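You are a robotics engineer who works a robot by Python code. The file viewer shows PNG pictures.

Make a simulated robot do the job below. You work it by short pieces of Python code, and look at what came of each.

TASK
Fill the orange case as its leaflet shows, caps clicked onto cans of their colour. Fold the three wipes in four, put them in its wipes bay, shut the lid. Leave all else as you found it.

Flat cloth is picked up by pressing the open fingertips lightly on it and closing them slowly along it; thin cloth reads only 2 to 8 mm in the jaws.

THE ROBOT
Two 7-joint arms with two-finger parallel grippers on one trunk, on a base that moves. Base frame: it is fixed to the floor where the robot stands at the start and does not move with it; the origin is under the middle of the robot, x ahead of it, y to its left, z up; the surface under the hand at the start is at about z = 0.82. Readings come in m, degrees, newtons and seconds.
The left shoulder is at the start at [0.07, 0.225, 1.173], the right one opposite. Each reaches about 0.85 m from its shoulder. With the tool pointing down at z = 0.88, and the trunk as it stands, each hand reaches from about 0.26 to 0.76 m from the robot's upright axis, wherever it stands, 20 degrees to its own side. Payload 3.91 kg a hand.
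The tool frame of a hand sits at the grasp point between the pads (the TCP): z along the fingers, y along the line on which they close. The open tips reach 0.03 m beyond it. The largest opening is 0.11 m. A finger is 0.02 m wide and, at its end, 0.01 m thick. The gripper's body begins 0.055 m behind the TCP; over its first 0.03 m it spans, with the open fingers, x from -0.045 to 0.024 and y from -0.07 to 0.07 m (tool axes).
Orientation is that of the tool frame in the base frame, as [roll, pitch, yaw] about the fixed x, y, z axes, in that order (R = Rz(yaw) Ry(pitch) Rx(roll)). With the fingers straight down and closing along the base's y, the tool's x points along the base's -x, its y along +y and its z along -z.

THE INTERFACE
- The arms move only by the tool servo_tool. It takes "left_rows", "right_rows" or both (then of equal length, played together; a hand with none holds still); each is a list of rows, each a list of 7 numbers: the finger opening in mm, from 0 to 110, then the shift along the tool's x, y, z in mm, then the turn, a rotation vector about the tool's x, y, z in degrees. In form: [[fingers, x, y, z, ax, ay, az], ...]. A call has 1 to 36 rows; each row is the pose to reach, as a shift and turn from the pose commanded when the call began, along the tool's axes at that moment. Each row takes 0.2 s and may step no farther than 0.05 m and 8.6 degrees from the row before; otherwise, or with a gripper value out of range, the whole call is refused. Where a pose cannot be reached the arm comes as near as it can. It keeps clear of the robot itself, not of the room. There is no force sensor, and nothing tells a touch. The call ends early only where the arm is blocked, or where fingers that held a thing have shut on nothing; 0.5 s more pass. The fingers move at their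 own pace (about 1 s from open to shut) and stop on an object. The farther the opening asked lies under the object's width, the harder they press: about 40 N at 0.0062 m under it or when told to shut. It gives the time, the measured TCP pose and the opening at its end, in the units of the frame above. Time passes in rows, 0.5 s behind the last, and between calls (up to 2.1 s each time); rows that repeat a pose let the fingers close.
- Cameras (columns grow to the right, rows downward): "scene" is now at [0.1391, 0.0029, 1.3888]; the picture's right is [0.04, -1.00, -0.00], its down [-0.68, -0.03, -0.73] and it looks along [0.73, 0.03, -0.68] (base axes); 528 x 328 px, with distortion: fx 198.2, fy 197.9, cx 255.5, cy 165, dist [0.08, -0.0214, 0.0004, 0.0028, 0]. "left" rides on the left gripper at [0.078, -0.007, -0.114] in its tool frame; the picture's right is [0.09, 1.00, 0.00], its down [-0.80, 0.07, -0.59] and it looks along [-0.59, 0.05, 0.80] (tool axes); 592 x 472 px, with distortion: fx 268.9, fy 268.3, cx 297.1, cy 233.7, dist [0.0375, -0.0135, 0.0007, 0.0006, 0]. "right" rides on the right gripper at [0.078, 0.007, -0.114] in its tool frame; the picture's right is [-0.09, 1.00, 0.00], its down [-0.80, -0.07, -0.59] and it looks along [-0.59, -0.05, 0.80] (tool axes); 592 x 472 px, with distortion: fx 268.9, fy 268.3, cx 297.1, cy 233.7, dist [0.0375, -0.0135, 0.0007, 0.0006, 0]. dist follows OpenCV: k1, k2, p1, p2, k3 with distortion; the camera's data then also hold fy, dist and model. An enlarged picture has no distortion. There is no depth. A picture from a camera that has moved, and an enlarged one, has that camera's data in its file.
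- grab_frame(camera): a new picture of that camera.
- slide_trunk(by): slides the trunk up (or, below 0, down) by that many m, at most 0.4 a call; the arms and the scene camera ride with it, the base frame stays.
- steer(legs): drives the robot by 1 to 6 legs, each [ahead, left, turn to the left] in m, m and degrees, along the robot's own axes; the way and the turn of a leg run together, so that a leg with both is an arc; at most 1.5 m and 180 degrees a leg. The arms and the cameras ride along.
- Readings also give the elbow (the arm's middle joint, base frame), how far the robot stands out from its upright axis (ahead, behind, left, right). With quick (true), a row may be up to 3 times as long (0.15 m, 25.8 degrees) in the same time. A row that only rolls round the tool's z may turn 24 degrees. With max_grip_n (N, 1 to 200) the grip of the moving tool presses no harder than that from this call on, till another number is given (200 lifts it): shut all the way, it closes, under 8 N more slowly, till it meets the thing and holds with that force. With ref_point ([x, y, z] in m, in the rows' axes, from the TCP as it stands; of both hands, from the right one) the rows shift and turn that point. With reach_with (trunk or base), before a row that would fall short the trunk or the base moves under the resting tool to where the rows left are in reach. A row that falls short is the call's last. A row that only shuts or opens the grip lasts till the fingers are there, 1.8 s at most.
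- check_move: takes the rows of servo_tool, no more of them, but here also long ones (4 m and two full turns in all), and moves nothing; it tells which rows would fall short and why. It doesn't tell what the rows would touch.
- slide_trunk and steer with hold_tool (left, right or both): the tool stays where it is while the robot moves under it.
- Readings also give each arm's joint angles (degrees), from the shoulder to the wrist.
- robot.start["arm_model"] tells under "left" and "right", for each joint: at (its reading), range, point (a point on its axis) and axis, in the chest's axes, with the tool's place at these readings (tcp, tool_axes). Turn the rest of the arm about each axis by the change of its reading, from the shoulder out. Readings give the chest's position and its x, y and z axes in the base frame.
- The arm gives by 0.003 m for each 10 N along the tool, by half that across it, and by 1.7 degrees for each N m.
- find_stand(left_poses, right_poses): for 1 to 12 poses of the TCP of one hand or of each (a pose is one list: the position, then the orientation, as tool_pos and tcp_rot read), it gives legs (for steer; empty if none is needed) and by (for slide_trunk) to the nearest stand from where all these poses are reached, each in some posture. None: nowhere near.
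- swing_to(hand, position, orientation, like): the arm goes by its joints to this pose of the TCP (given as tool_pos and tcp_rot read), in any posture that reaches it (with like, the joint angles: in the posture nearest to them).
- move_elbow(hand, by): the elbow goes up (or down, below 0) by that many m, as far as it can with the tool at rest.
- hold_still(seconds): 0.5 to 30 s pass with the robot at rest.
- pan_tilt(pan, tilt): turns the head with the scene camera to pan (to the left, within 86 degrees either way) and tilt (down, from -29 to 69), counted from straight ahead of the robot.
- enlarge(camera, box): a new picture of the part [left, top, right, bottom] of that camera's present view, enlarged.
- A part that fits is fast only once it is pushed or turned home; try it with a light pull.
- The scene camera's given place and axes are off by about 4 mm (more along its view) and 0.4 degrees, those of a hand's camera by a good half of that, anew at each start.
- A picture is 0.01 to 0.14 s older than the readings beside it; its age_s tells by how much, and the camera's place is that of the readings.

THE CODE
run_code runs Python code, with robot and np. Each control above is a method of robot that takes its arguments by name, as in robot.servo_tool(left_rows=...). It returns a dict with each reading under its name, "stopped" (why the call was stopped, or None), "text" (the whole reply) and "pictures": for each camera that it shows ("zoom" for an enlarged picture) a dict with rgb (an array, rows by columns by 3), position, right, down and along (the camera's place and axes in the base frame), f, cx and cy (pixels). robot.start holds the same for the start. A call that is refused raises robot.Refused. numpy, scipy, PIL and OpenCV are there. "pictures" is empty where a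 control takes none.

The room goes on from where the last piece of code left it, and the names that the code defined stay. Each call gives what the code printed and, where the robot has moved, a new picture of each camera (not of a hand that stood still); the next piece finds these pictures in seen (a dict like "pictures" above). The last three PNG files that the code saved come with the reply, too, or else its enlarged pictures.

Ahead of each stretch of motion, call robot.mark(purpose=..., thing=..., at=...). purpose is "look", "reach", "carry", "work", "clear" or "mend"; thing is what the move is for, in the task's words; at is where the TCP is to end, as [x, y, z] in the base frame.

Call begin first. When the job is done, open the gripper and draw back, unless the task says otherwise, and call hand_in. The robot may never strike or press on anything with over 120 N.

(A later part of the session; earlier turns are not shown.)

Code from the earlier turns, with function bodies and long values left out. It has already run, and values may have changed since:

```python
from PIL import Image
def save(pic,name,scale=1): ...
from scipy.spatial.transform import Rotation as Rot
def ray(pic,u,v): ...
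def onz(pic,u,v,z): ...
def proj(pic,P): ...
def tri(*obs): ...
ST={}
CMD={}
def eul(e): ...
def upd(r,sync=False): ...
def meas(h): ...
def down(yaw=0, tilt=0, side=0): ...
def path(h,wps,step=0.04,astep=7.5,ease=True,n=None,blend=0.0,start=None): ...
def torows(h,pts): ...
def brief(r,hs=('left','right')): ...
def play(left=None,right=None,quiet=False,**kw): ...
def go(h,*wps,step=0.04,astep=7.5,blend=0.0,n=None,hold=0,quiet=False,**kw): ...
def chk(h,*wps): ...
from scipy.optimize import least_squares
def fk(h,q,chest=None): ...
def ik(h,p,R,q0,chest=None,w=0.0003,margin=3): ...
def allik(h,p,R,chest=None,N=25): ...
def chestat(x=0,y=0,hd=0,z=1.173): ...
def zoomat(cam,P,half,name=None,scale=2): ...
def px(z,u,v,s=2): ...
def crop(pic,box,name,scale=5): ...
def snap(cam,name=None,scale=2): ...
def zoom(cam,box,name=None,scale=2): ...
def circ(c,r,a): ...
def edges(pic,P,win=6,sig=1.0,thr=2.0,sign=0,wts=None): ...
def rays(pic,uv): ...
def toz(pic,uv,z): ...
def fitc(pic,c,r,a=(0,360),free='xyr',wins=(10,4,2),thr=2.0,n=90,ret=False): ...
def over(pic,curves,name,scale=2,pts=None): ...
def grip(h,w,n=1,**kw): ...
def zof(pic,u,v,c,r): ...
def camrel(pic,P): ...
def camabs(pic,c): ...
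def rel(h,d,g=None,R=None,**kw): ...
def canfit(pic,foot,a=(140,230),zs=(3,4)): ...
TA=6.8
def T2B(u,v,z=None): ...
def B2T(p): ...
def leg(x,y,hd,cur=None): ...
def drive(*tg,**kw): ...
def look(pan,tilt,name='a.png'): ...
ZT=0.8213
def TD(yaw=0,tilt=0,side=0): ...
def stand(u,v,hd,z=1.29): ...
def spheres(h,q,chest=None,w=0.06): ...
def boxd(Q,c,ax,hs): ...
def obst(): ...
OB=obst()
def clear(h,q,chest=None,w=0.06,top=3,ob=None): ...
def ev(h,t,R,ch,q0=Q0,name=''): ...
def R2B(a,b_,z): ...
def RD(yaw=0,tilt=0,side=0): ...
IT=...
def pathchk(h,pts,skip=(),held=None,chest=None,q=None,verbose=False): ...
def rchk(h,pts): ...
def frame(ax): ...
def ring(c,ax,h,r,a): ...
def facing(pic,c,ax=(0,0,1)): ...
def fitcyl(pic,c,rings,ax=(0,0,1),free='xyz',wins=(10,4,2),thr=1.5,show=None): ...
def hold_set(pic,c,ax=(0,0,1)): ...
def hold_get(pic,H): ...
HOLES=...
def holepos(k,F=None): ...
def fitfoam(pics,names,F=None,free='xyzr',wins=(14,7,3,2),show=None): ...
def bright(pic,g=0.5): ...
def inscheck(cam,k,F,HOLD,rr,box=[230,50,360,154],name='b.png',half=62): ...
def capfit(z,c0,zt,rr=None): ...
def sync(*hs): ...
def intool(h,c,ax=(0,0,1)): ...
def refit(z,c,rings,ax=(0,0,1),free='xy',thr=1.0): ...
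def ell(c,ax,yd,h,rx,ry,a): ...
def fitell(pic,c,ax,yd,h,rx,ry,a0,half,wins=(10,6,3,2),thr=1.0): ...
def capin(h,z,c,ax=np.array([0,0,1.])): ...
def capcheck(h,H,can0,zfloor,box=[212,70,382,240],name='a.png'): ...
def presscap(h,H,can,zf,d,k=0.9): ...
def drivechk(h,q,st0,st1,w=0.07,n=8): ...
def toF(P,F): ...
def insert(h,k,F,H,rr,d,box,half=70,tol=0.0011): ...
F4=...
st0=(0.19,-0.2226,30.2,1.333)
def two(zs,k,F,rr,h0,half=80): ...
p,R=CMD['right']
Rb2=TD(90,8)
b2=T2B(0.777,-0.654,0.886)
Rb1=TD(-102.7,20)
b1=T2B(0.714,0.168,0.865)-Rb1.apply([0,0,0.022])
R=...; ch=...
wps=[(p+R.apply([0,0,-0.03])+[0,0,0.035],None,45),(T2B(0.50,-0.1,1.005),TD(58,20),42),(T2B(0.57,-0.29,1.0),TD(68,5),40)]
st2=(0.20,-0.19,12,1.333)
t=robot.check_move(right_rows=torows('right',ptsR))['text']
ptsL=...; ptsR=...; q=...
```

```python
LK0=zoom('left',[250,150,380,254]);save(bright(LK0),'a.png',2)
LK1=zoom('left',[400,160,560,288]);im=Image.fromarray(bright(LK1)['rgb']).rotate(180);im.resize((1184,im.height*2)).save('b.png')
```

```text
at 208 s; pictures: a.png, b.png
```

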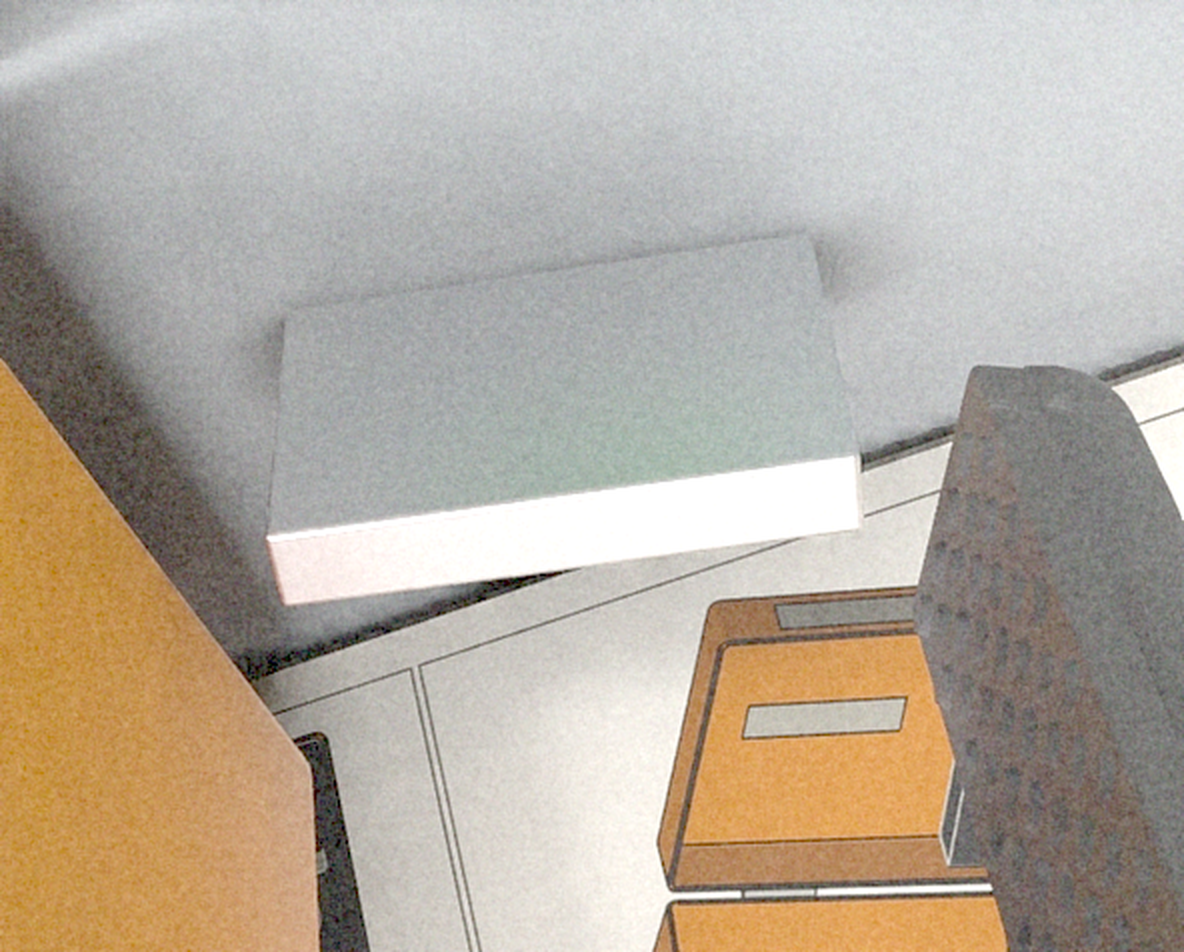

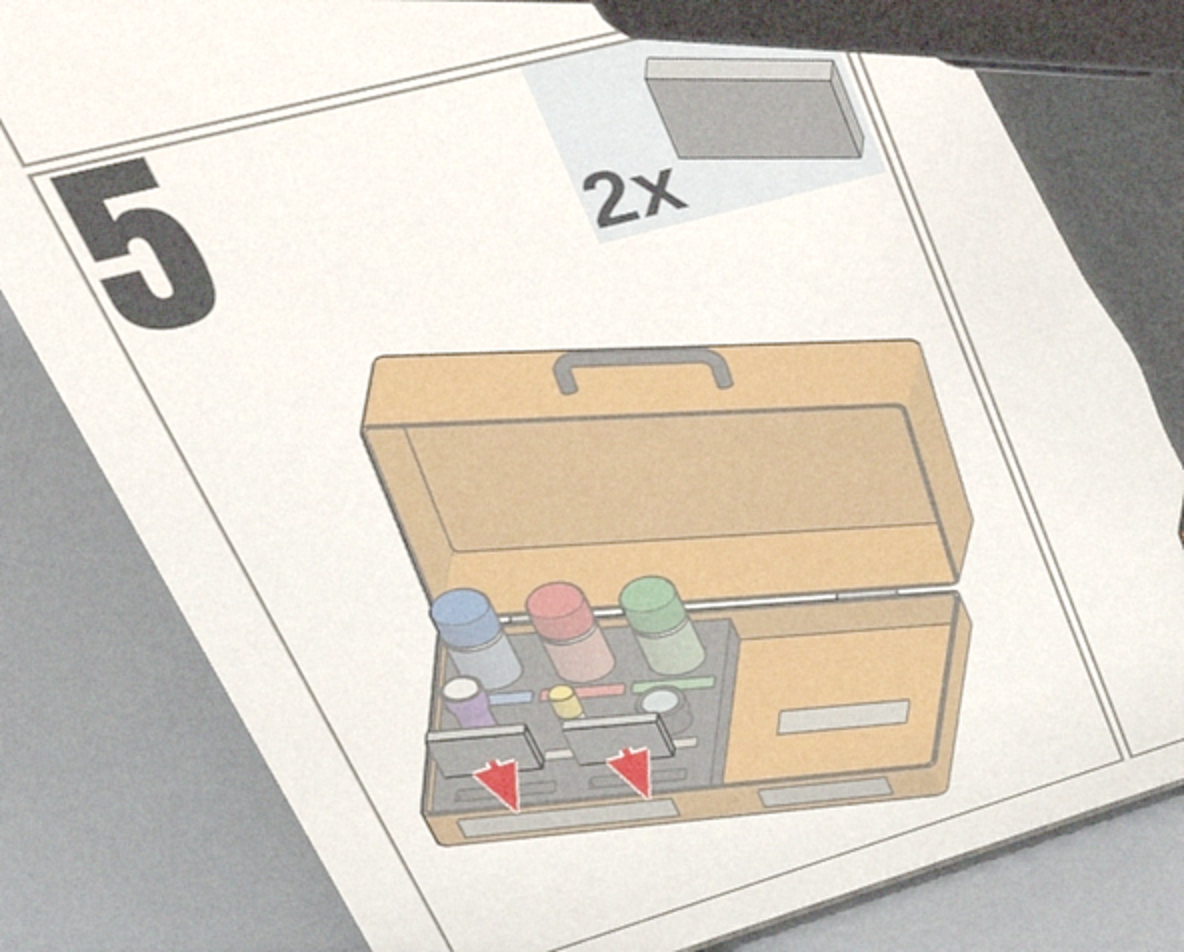

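```python
c_=[onz(*px(LK0,*uv),0.8713) for uv in[(267,538),(858,456),(862,527),(284,604)]];f_=[onz(*px(LK0,*uv),ZT) for uv in[(286,316),(810,234)]]
print([B2T(x) for x in c_],[B2T(x) for x in f_])
n=max(len(ptsL),len(ptsR))
r=play(left=ptsL,right=ptsR)
LK2=snap('left');LK2z=zoom('left',[212,70,382,230]);save(bright(LK2z),'a.png',2)
RK2=snap('right');RK2z=zoom('right',[212,70,382,230]);save(bright(RK2z),'b.png',2)
LK3=zoom('left',[340,100,592,320]);im=Image.fromarray(bright(LK3)['rgb']).rotate(90,expand=True);im.resize((im.width*2,im.height*2)).save('c.png')
```

```text
[array([0.706 , 0.1248, 0.8713]), array([0.7236, 0.1979, 0.8713]), array([0.7342, 0.1952, 0.8713]), array([0.7164, 0.1222, 0.8713])] [array([0.7037, 0.1259, 0.8213]), array([0.7206, 0.1983, 0.8213])]
t=211.1 stopped=None
  left: [0.692, 0.2797, 0.9417] [-179.7, 19.9, 84.3] w=0.0368 cmd=[0.692  0.2793 0.9421] q=[89.7, 29.2, -128.2, 50.6, -56.5, 42.7, 5.2]
  right: [0.8504, -0.5655, 0.9451] [-180.0, 8.2, -83.5] w=0.0359 cmd=[ 0.85   -0.5657  0.9454] q=[87.9, 63.9, -119.6, 51.7, -62.9, 26.3, 4.2]
at 211 s; pictures: scene, right, left, a.png, b.png, c.png
```

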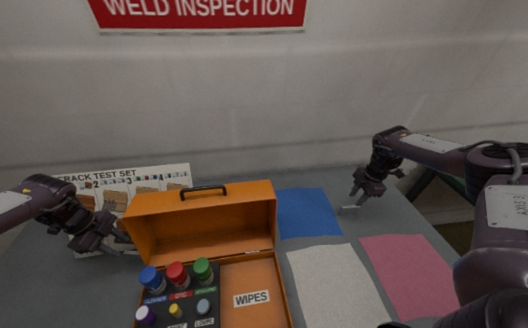

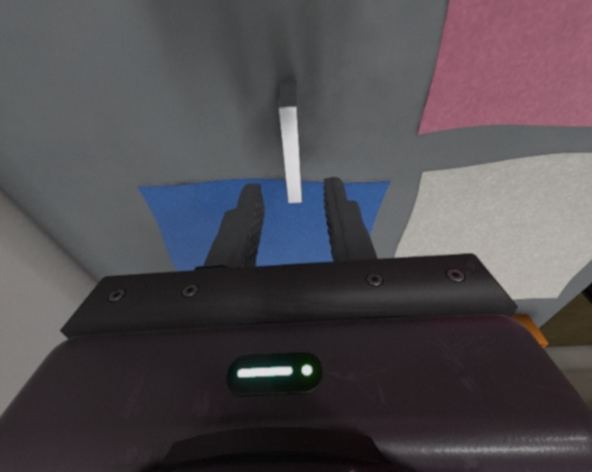

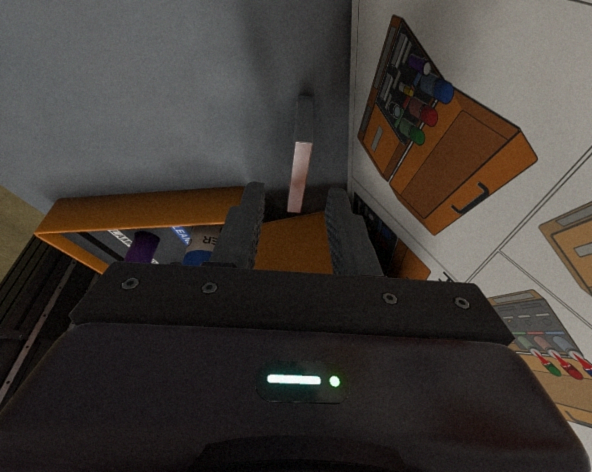

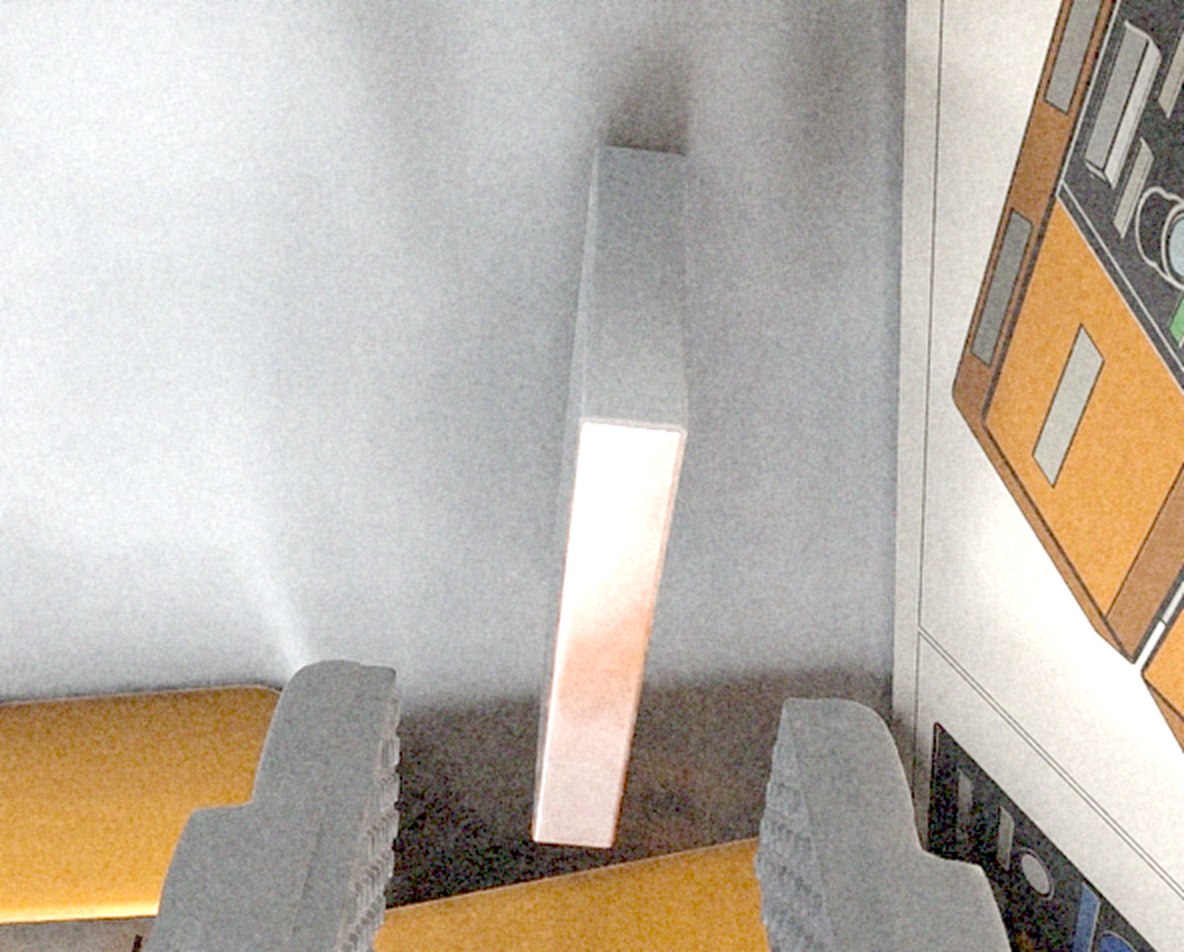

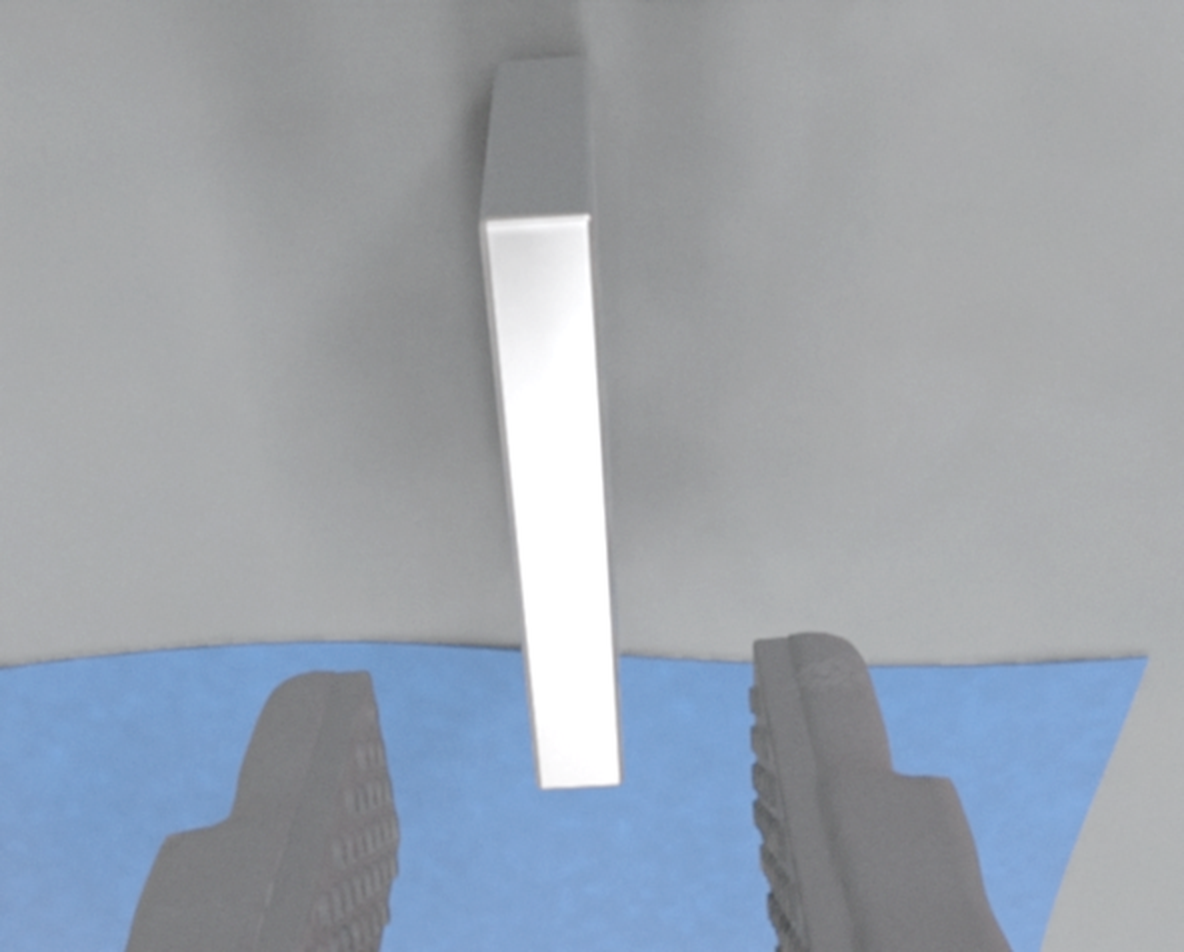

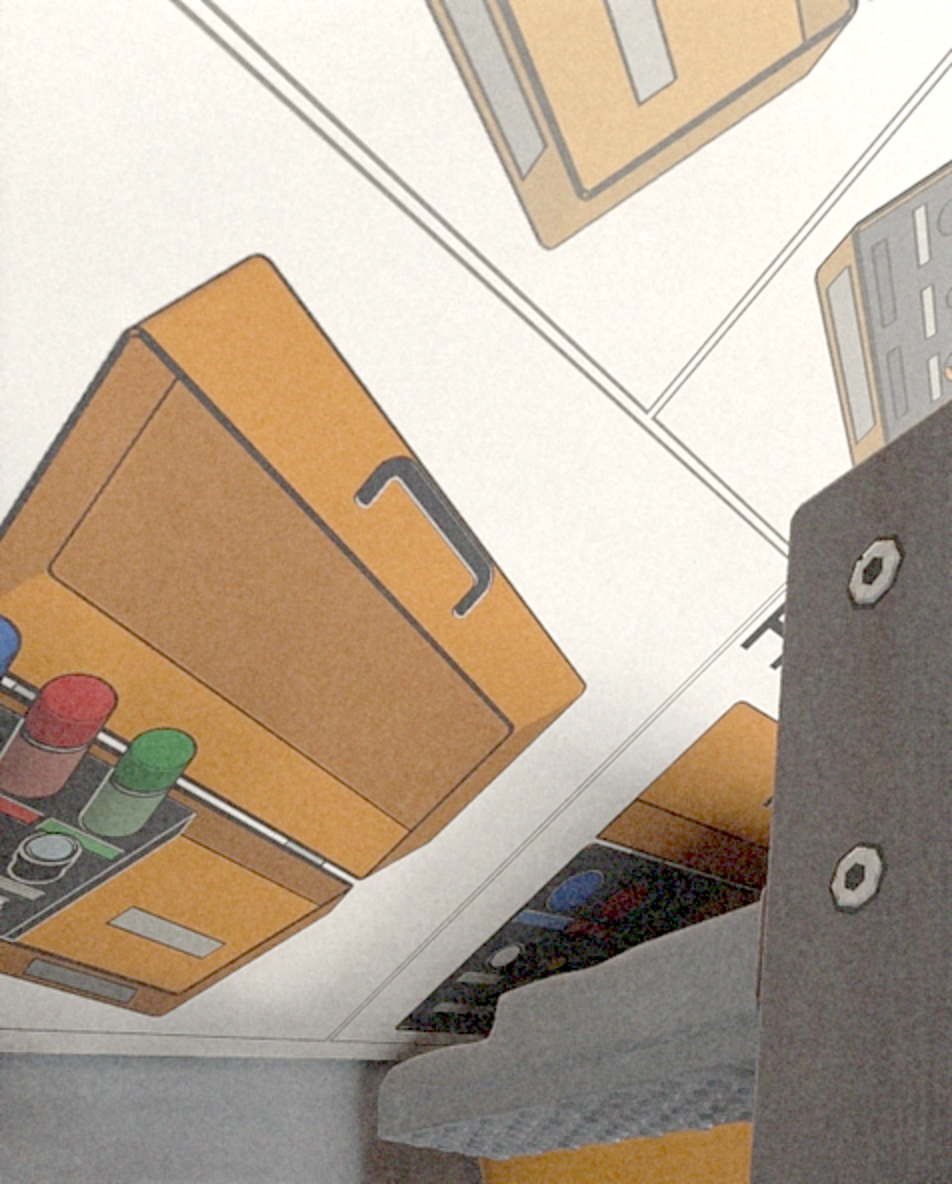

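```python
def blockfit(z,top,bot,zt):
    # top: near-left, near-right, far-left, far-right ; bot: near-left, near-right
    def model(x):
        c=np.array([x[0],x[1],zt]);a=np.radians(x[2]);f=np.array([np.cos(a),np.sin(a),0]);l=np.array([-np.sin(a),np.cos(a),0]);L,W,Hh=x[3:6]
        u=np.array([0,0,Hh])
        return np.array([c-f*L/2-l*W/2+u,c-f*L/2+l*W/2+u,c+f*L/2-l*W/2+u,c+f*L/2+l*W/2+u,c-f*L/2-l*W/2,c-f*L/2+l*W/2])
    uv=np.array([px(z,*p)[1:] for p in top+bot]);c0=onz(*px(z,*np.mean(top,0)),zt+0.05)
    a0=np.degrees(np.arctan2(*(np.array(z['down'])[1::-1])))
    s=least_squares(lambda x:(proj(z,model(x))-uv).ravel(),[c0[0],c0[1],a0,0.075,0.012,0.05]);print(s.x,'yawT',s.x[2]-TA,B2T(s.x[:2]),np.abs(s.fun).max());return s.x
xb1=blockfit(LK2z,[(579,420),(686,429),(531,843),(613,848)],[(598,146),(686,154)],ZT)
xb2=blockfit(RK2z,[(482,220),(593,214),(538,790),(623,785)],[(498,62),(584,55)],0.822)
```

```text
[  0.6907   0.2435 -96.7267   0.0739   0.0116   0.0543] yawT -103.52674794124309 [0.7146 0.16  ] 0.9836307130589148
[ 0.8528 -0.5606 94.7565  0.0737  0.0112  0.0541] yawT 87.956523768571 [ 0.7804 -0.6576] 1.4105761261733392
at 211 s; pictures: none, as the robot has not moved
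```

```python
Rb1=down(xb1[2],20);Rb2=down(xb2[2],8)
def head(a): a=np.radians(a);return np.array([np.cos(a),np.sin(a),0])
offL=meas('left')[0]-CMD['left'][0];offR=meas('right')[0]-CMD['right'][0]
tl=np.array([*xb1[:2],0.8675])-0.005*head(xb1[2])-Rb1.apply([0,0,0.021])-0.5*offL
tr=np.array([*xb2[:2],0.867])-Rb2.apply([0,-0.002,0.021])-0.5*offR
ptsL=path('left',[(tl+Rb1.apply([0,0,-0.035]),Rb1,32),(tl,Rb1,28)],n=4)
ptsR=path('right',[(tr+Rb2.apply([0,0,-0.035]),Rb2,32),(tr,Rb2,28)],n=4)
pathchk('left',ptsL,skip=('block1',))
r=play(left=ptsL,right=ptsR)
r=play(left=[(tl,Rb1,0)],right=[(tr,Rb2,0)],max_grip_n=30)
LG9=zoom('left',[192,70,402,260]);save(bright(LG9),'a.png',2)
RG9=zoom('right',[192,70,402,260]);save(bright(RG9),'b.png',2)
```

```text
n 4 short 0.0 q_end [  82.   24. -128.   45.  -51.   42.    7.] [(0.021, 'leaf', 'finger', 3), (0.027, 'lidL', 'body', 3), (0.027, 'lidback', 'body', 3), (0.051, 'lidtop', 'j5', 3), (0.086, 'bluecan', 'body', 3)]
t=212.3 stopped=None
  left: [0.6923, 0.2567, 0.8865] [-179.8, 19.9, 83.4] w=0.0278 cmd=[0.6921 0.2554 0.8874] q=[82.2, 25.3, -127.0, 45.9, -51.8, 40.8, 6.3]
  right: [0.8503, -0.5636, 0.8865] [-180.0, 7.9, -85.2] w=0.0278 cmd=[ 0.8508 -0.5638  0.888 ] q=[77.1, 58.8, -117.6, 44.8, -54.7, 28.9, 8.0]
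t=213.7 stopped=None
  left: [0.6926, 0.2561, 0.8869] [-179.8, 19.8, 83.3] w=0.0115 cmd=[0.6921 0.2554 0.8874] q=[82.4, 25.3, -126.9, 46.2, -51.9, 40.6, 6.3]
  right: [0.851, -0.5633, 0.8868] [179.7, 8.1, -85.2] w=0.0115 cmd=[ 0.8508 -0.5638  0.888 ] q=[77.0, 58.3, -117.8, 43.9, -55.0, 29.6, 7.7]
at 214 s; pictures: scene, right, left, a.png, b.png
```

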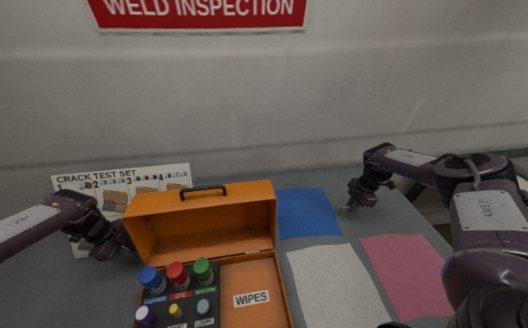

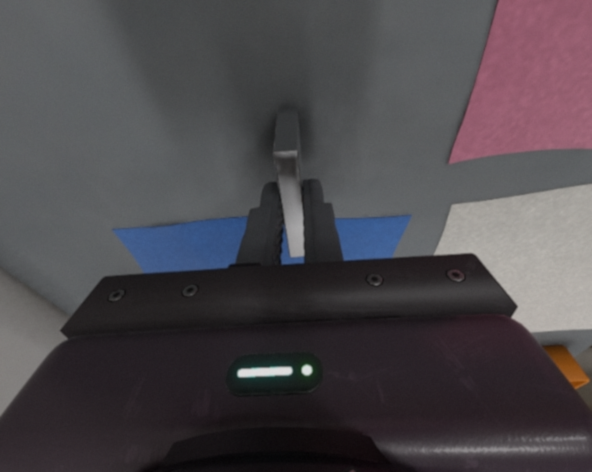

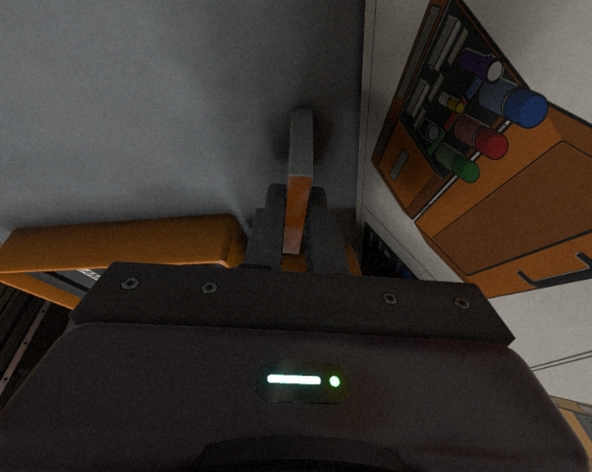

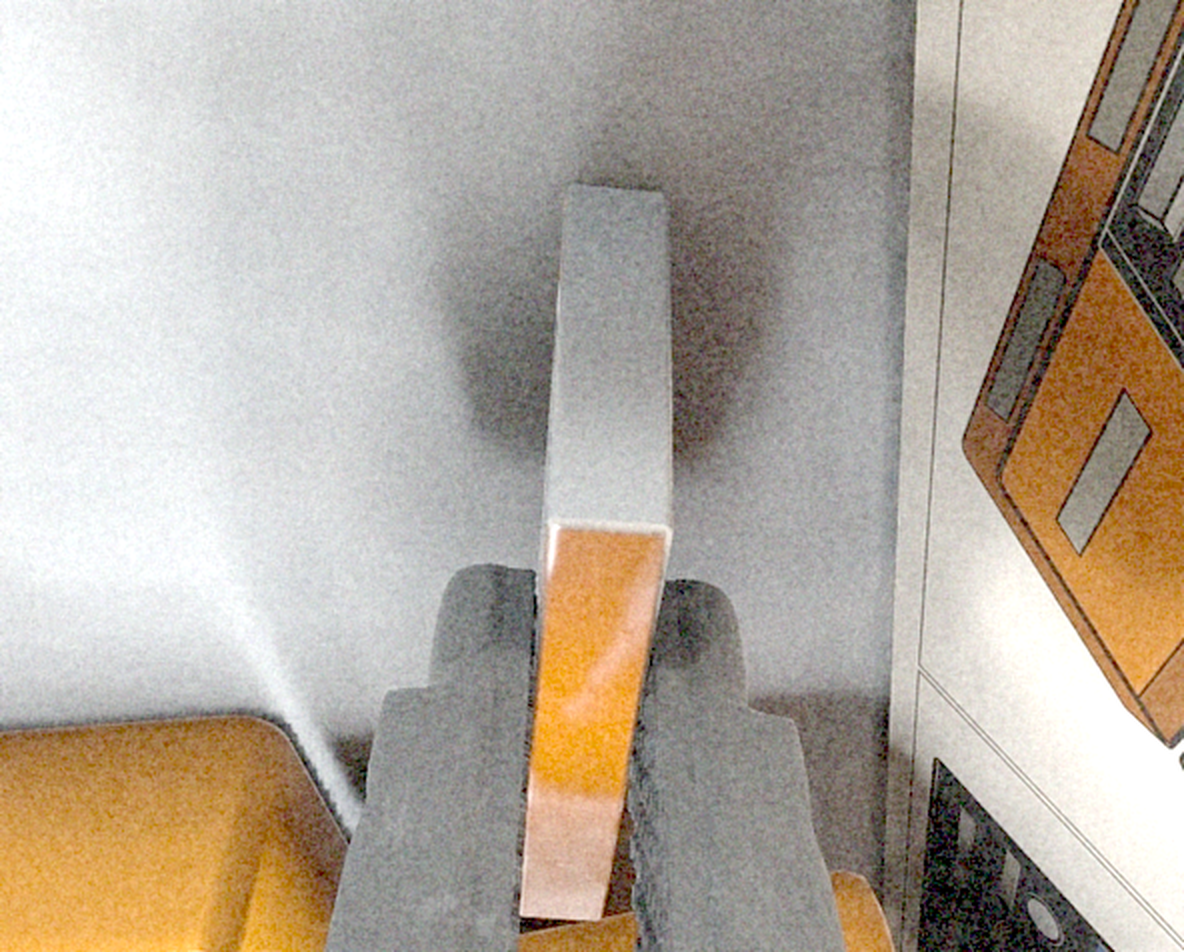

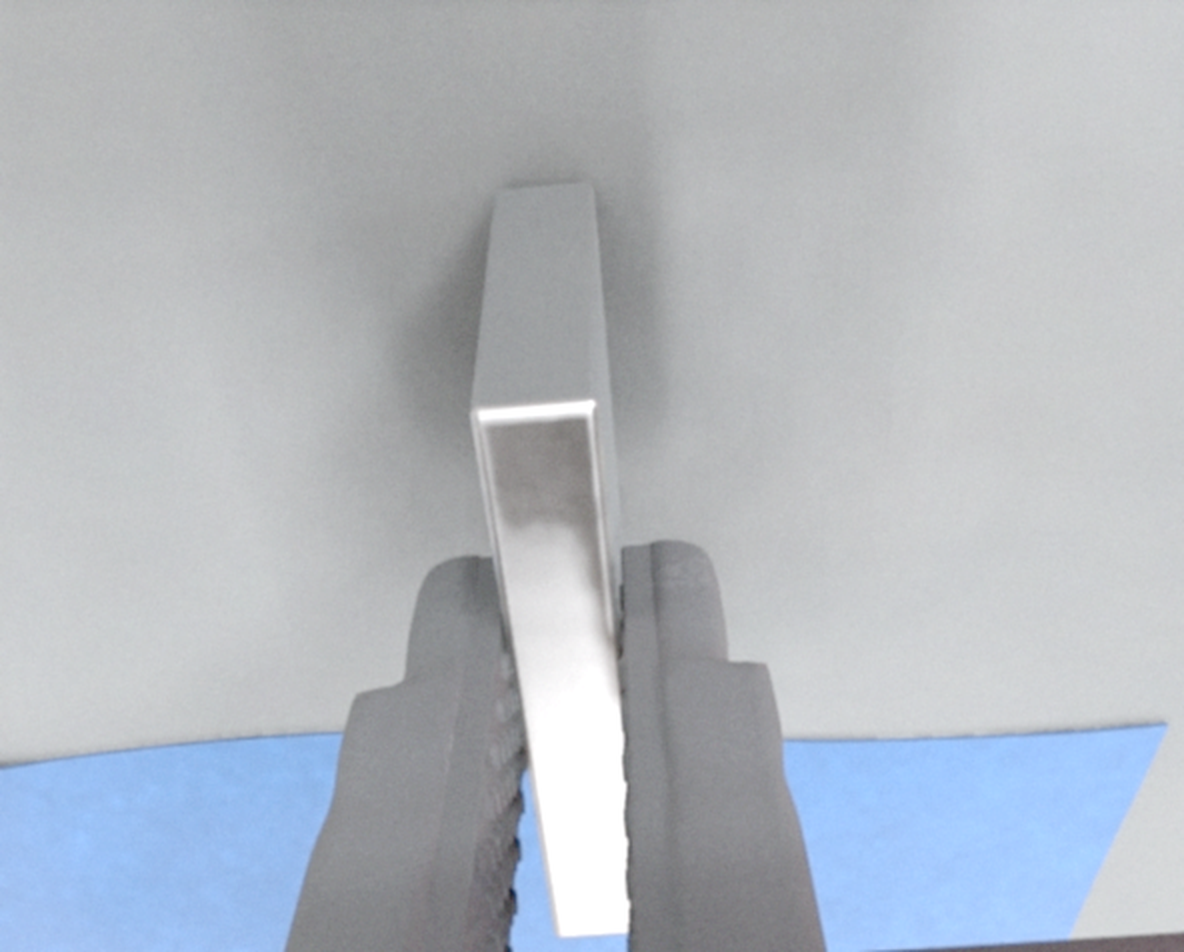

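```python
xb1=blockfit(LG9,[(546,522),(672,526),(519,918),(603,920)],[(568,183),(663,191)],ZT)
xb2=blockfit(RG9,[(471,408),(599,400),(553,938),(638,932)],[(499,189),(593,182)],0.822)
def blockhold(z,x,zt):
    c=np.array([x[0],x[1],zt]);return [camrel(z,c),camrel(z,c+head(x[2])*0.1),camrel(z,c+[0,0,0.1])]
def blockget(z,H):
    c=camabs(z,H[0]);f=camabs(z,H[1])-c;u=camabs(z,H[2])-c;return c,f/np.linalg.norm(f),u/np.linalg.norm(u)
HB1=blockhold(LG9,xb1,ZT);HB2=blockhold(RG9,xb2,0.822)
def relpose(h,x,zt):
    p,R=meas(h);Rb=Rot.from_euler('z',x[2],degrees=True);return R.inv().apply(np.array([x[0],x[1],zt])-p),Rb.inv()*R
cL,qL=relpose('left',xb1,ZT);cR,qR=relpose('right',xb2,0.822)
HOLES['slotR']=(-0.1505,-0.0521,0);HOLES['slotL']=(-0.1505,0.0521,0)
del OB['block1'],OB['block2']
RdR=Rot.from_euler('z',F4[3]+90,degrees=True)*qR;hovR=holepos('slotR',F4)+[0,0,0.013]-RdR.apply(cR)
pl,pr=CMD['left'][0],CMD['right'][0]
ptsR=path('right',[(pr+[0,0,0.05],),(T2B(0.68,-0.55,0.98),TD(85,5)),(T2B(0.54,-0.3,0.98),TD(88,5)),(hovR+[0,0,0.04]+T2B(0,-0.03,0),RdR),(hovR+[0,0,0.015],RdR),(hovR,RdR)],blend=0.7,step=0.045)
ptsL=path('left',[(pl+Rb1.apply([0,0,-0.03])+[0,0,0.02],),(T2B(0.66,0.25,0.965),TD(-98,20)),(T2B(0.50,0.27,0.975),TD(-90,20))],blend=0.7,step=0.04)
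hb=lambda c,q:[(c+q.inv().apply([a,0,z_]),0.012) for a in(-0.028,0,0.028) for z_ in(0.012,0.04)]
pathchk('right',ptsR,held=hb(cR,qR));pathchk('left',ptsL,held=hb(cL,qL))
t=robot.check_move(right_rows=torows('right',ptsR))['text']+robot.check_move(left_rows=torows('left',ptsL))['text'];print(t)
```

```text
[  0.6911   0.2433 -96.2925   0.0739   0.0114   0.0544] yawT -103.09247180961229 [0.7151 0.1597] 2.692328414834492
[ 0.8526 -0.5595 94.0734  0.074   0.0114  0.0536] yawT 87.27338096953964 [ 0.7803 -0.6566] 1.9906514905733275
n 19 short 0.0 q_end [  76.    2. -107.  107.  -69.  -21.  113.] [(0.04, 'loupe', 'held', 18), (0.05, 'lidR', 'body', 9), (0.052, 'paint', 'held', 18), (0.057, 'lidtop', 'body', 9), (0.074, 'greencan', 'body', 18)]
n 9 short 0.0 q_end [ 105.   81. -127.   99.  -65.   19.    6.] [(0.013, 'lidL', 'held', 0), (0.026, 'leaf', 'held', 0), (0.031, 'lidback', 'body', 0), (0.061, 'lidtop', 'j5', 0), (0.087, 'bluecan', 'held', 0)]
every row is in reachevery row is in reach
at 214 s; pictures: scene
```

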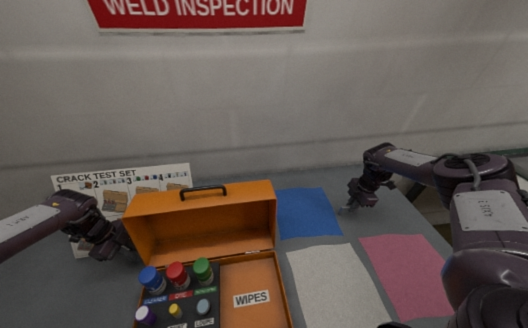

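```python
robot.mark(purpose='carry',thing='test blocks (right one first)',at=list(hovR-[0,0,0.04]))
r=play(left=ptsL,right=ptsR)
RS1=zoom('right',[160,30,440,254]);save(bright(RS1),'a.png',2)
c,f,u=blockget(RS1,HB2);print(c,np.degrees(np.arctan2(f[1],f[0])),f[2],u)
```

```text
t=218.6 stopped=None
  left: [0.4645, 0.3288, 0.9744] [-179.7, 20.0, 96.9] w=0.0115 cmd=[0.4645 0.3273 0.975 ] q=[104.2, 81.1, -126.4, 99.4, -65.6, 18.4, 6.3]
  right: [0.4577, -0.0024, 0.9321] [179.6, 8.1, -83.1] w=0.0115 cmd=[ 0.4565 -0.0028  0.9323] q=[80.3, 1.5, -110.4, 108.0, -65.3, -19.0, 114.8]
[0.4592 0.0013 0.8672] 96.14911118003603 -0.0014865899121910896 [0.0008 0.0017 1.    ]
at 219 s; pictures: scene, right, left, a.png
```

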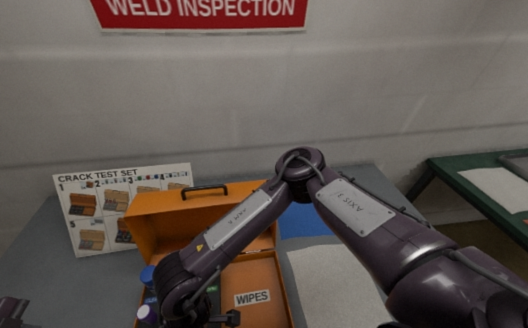

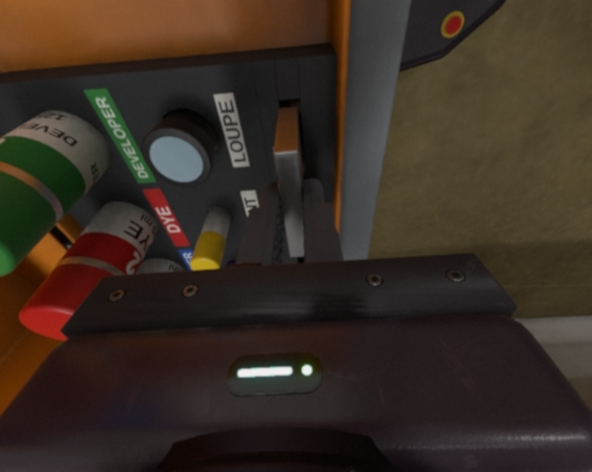

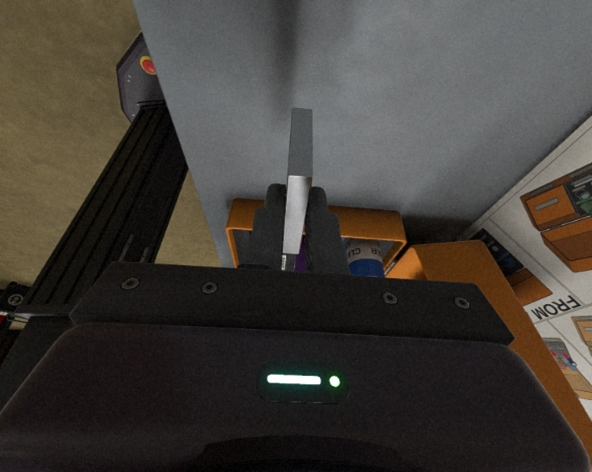

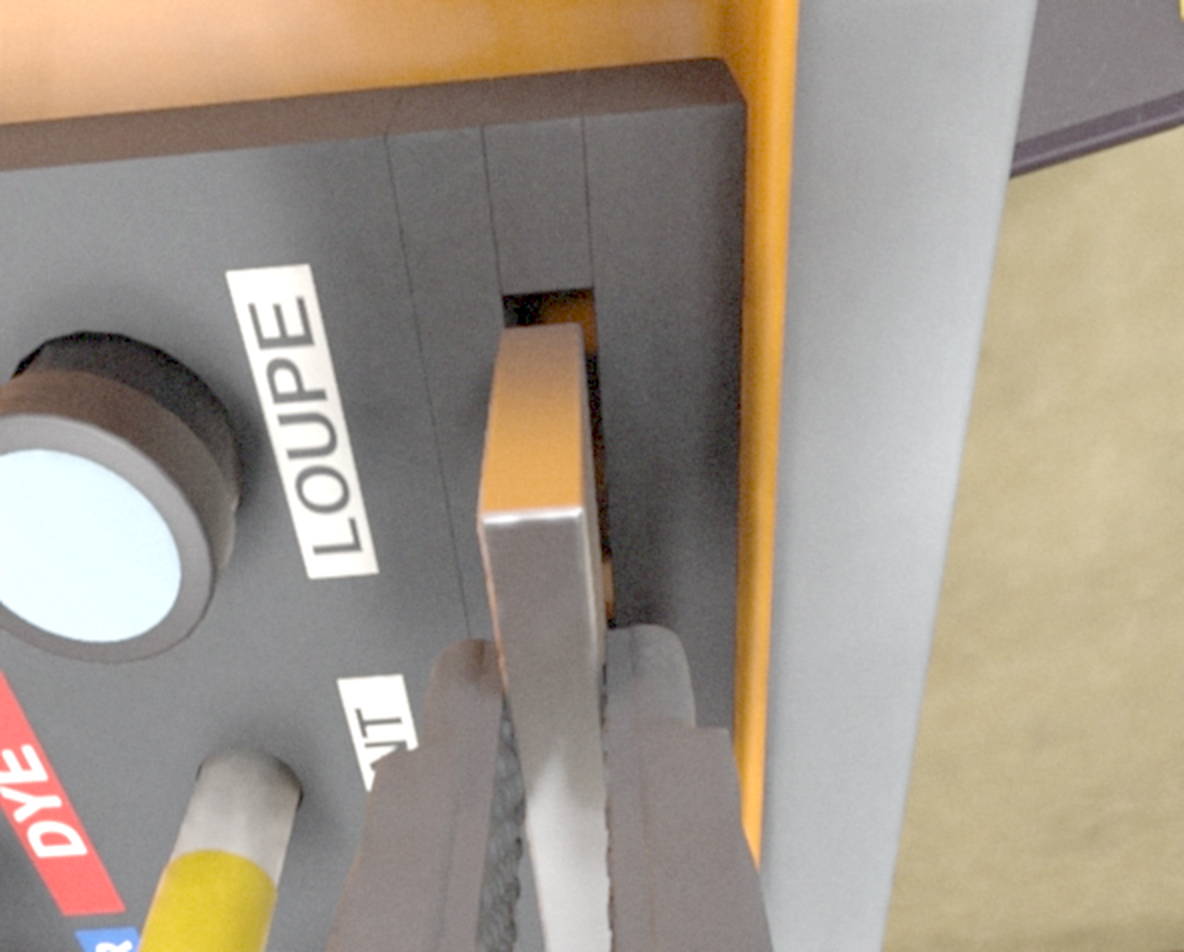

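```python
def slotfit(z,near,lines,zf):
    a,b_=[onz(*px(z,*p),zf) for p in near];ang=[]
    for p,q in lines:
        d=onz(*px(z,*q),zf)-onz(*px(z,*p),zf);ang.append(np.degrees(np.arctan2(d[1],d[0])))
    am=np.mean(ang);c=(a+b_)/2+head(am)*0.0384;print('slot',c,'w',np.linalg.norm(a-b_),'ang',np.round(ang,2));return c,am
sc,sa=slotfit(RS1,[(501,294),(594,287)],[((582,117),(613,620)),((386,135),(468,635)),((227,270),(309,578)),((309,264),(411,748))],0.8548)
bot=[onz(*px(RS1,*p),c[2]) for p in[(505,329),(581,322)]];print('block near foot',np.mean(bot,0),'pred',c-f*0.037,np.linalg.norm(bot[0]-bot[1]))
print('d',sc-c,'dyaw',sa-np.degrees(np.arctan2(f[1],f[0])))
```

```text
slot [0.458  0.0021 0.8548] w 0.013793279517799616 ang [96.17 96.05 96.   95.5 ]
block near foot [ 0.4625 -0.0355  0.8672] pred [ 0.4632 -0.0355  0.8673] 0.010728418029986867
d [-0.0012  0.0007 -0.0124] dyaw -0.21902676316129543
at 219 s; pictures: none, as the robot has not moved
```

```python
RS2=zoom('right',[240,85,350,265]);save(bright(RS2),'a.png',2);print(RS2['rgb'].shape)
def fitline(z,P,Q,zz,wins=(6,3,2),thr=1.5):
    P=np.array(P,float);Q=np.array(Q,float)
    for w in wins:
        E=edges(z,np.linspace(P,Q,50),w,thr=thr);X=toz(z,E,zz);d=(Q-P)/np.linalg.norm(Q-P);n=np.array([-d[1],d[0],0])
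        s=(X-P)@d;o=(X-P)@n*1000
        r_=least_squares(lambda x:x[0]+x[1]*s-o,[0,0],loss='cauchy',f_scale=0.1);L=np.linalg.norm(Q-P)
        P,Q=P+n*r_.x[0]/1000,Q+n*(r_.x[0]+r_.x[1]*L)/1000
    return P,Q,round(float(np.degrees(np.arctan2(*(Q-P)[1::-1]))),2),int((np.abs(r_.fun)<0.2).sum())
zt=c[2]+0.054;zb=bright(RS2)
for a,b_ in(((479,530),(530,850)),((585,530),(611,940))):
    print(fitline(zb,onz(*px(RS1,*a),zt),onz(*px(RS1,*b_),zt),zt))
print(fitline(zb,onz(*px(RS1,596,300),0.8548),onz(*px(RS1,613,615),0.8548),0.8548))
```

```text
(476, 592, 3)
(array([ 0.4694, -0.0331,  0.9212]), array([0.4629, 0.0147, 0.9212]), 97.79, 34)
(array([ 0.457 , -0.0335,  0.9212]), array([0.4514, 0.0332, 0.9212]), 94.85, 38)
(array([ 0.4551, -0.035 ,  0.8548]), array([0.4491, 0.0191, 0.8548]), 96.36, 35)
at 219 s; pictures: a.png
```

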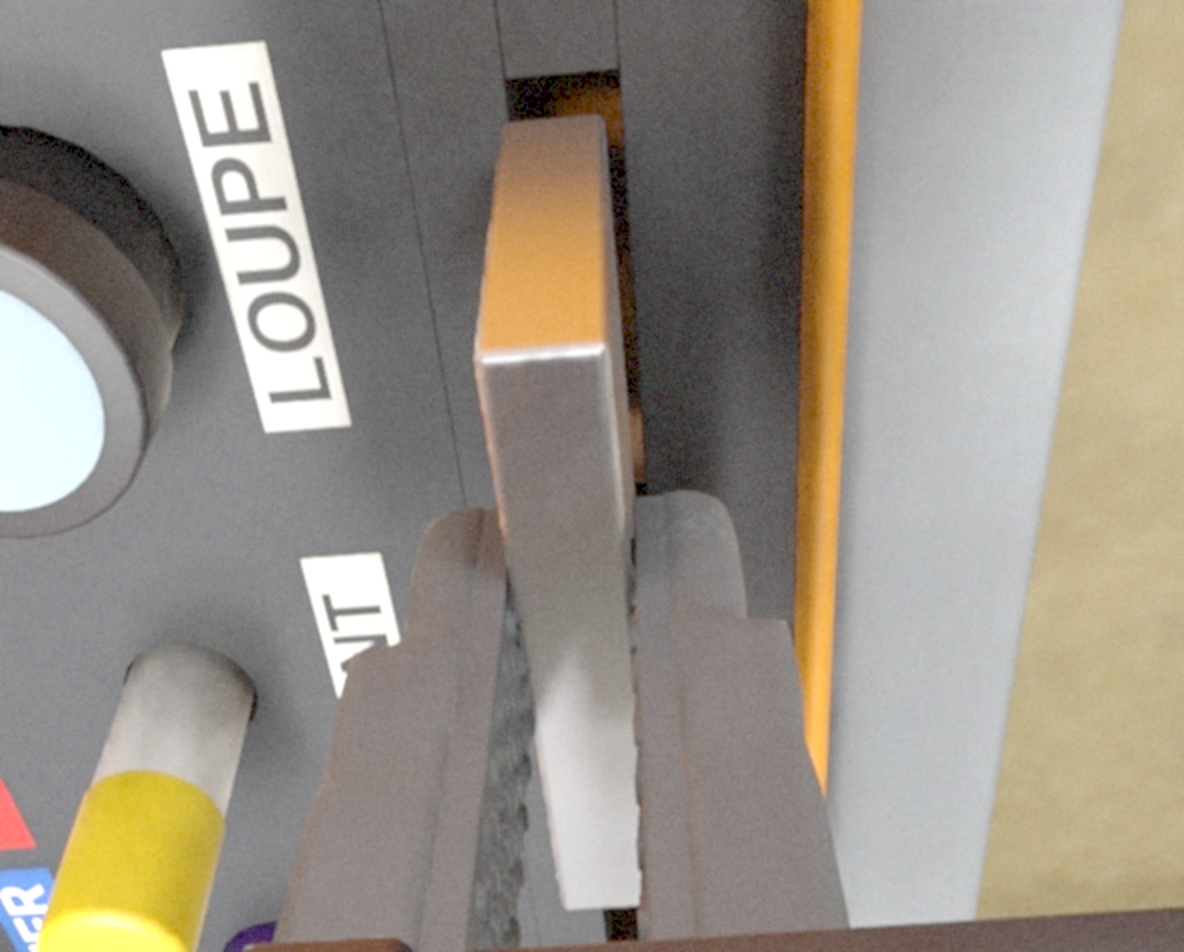

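```python
a=onz(*px(RS2,476,356),zt-0.0004);b_=onz(*px(RS2,562,909),zt-0.0004);d_=b_-a;print(np.degrees(np.arctan2(d_[1],d_[0])),np.linalg.norm(d_))
dyaw=-0.6
Rn=Rot.from_euler('z',dyaw,degrees=True)*CMD['right'][1]
# keep the near foot corner centred while turning
dn=np.array([-0.0006,0.0007,0])+np.cross([0,0,np.radians(dyaw)],head(96.5)*0.037)
r=go('right',(CMD['right'][0]+dn+[0,0,-0.0102],Rn),n=3)
RS3=zoom('right',[245,85,345,165]);save(bright(RS3),'a.png',2)
c,f,u=blockget(RS3,HB2);print(c)
```

```text
96.6368375029077 0.07349613506613713
t=219.5 stopped=None
  right: [0.4566, -0.0012, 0.9226] [179.7, 8.0, -83.6] w=0.0115 cmd=[ 0.4563 -0.002   0.9221] q=[79.1, 1.0, -111.3, 106.7, -64.5, -19.9, 114.3]
[0.4581 0.0023 0.8578]
at 219 s; pictures: scene, right, a.png
```

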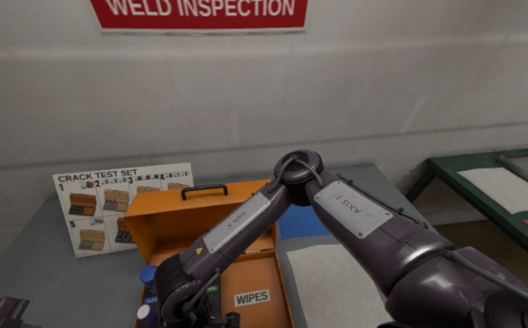

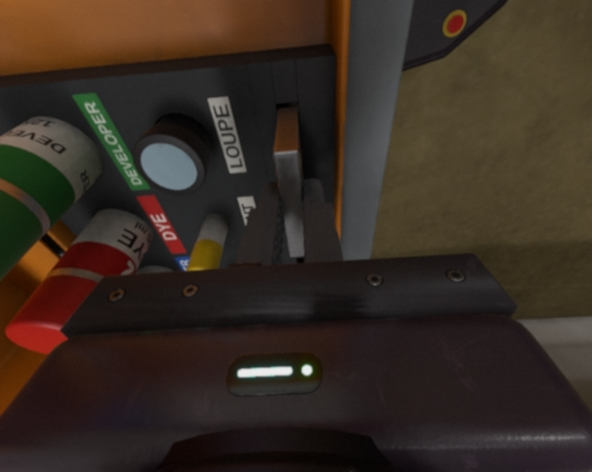

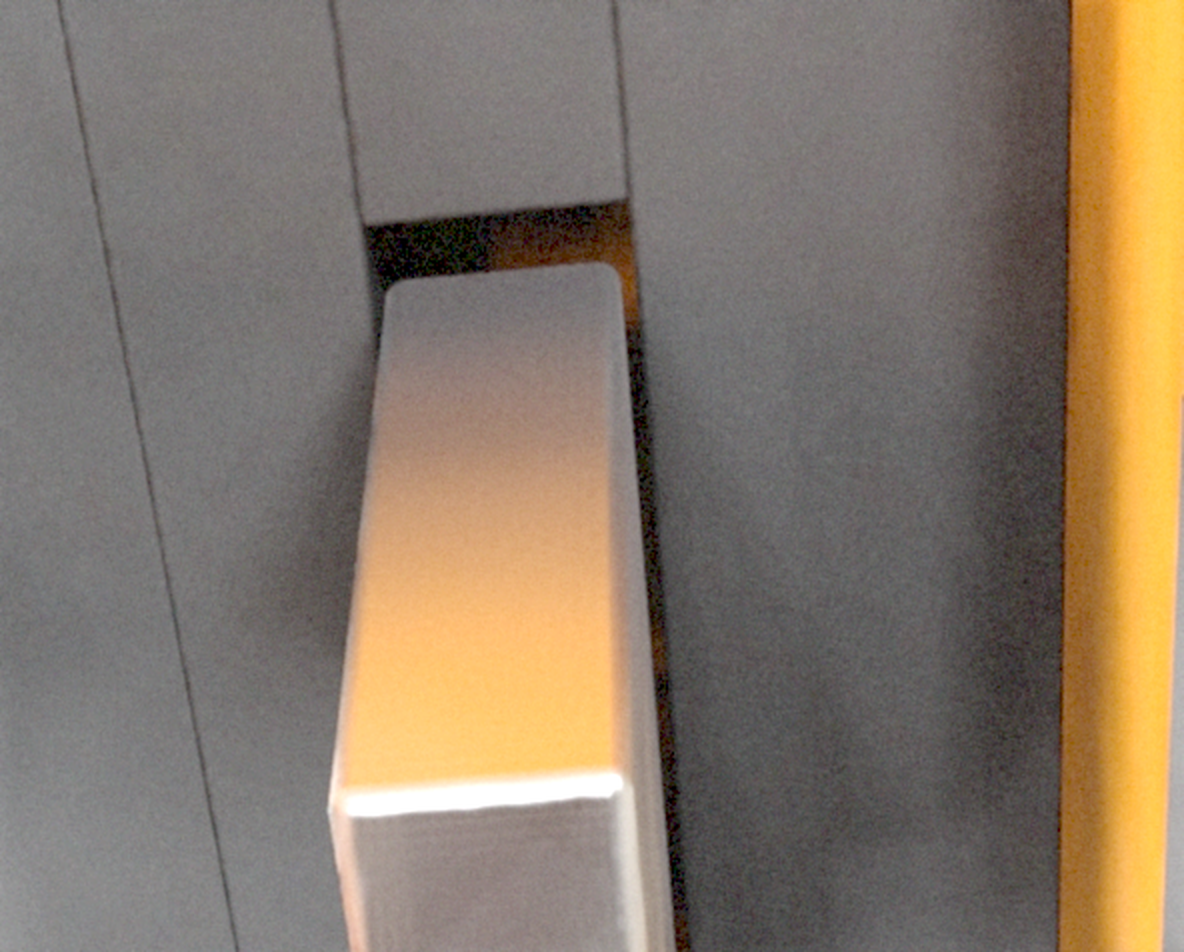

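```python
p=CMD['right'][0]-0.0007*head(96.3);e0=meas('right')[0][2]-p[2]
r=go('right',(p+[0,0,-0.001],),(p+[0,0,-0.009],),step=0.003)
lag=meas('right')[0][2]-CMD['right'][0][2]-e0;print('lag',lag)
RS3=zoom('right',[245,85,345,165]);save(bright(RS3),'a.png',1)
if lag<0.001:
    r=rel('right',[0,0,-0.0235],step=0.008);print('lag',meas('right')[0][2]-CMD['right'][0][2]-e0)
    RS3=zoom('right',[245,85,345,165]);save(bright(RS3),'b.png',1)
```

```text
t=220.8 stopped=None
  right: [0.4567, -0.0035, 0.9181] [179.7, 8.4, -83.6] w=0.0115 cmd=[ 0.4563 -0.0027  0.9131] q=[78.5, 1.5, -111.8, 106.5, -63.6, -20.6, 113.5]
lag 0.0045000000000000595
at 221 s; pictures: scene, right, a.png
```

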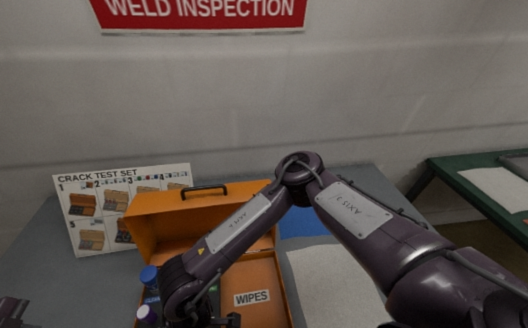

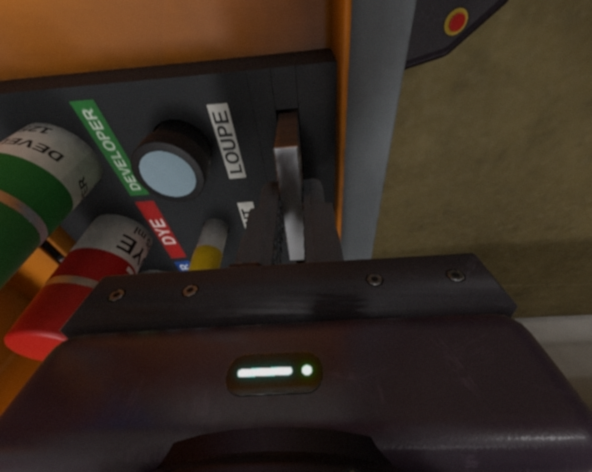

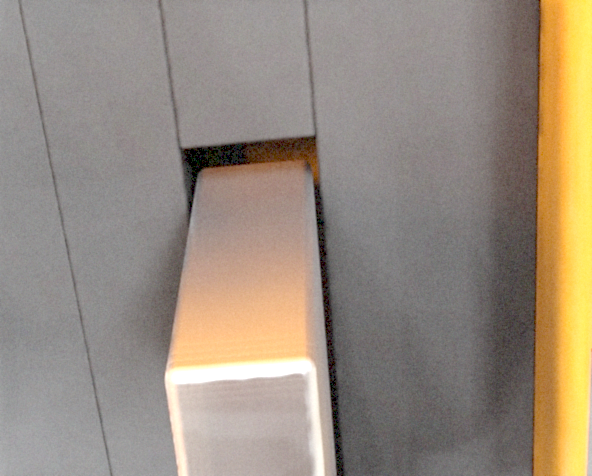

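```python
RS4=zoom('right',[240,85,350,265]);save(bright(RS4),'a.png',2)
LS4=zoomat('left',holepos('slotR',F4)+[0,0,0.02],60);save(bright(LS4),'b.png',2)
```

```text
at 221 s; pictures: a.png, b.png
```

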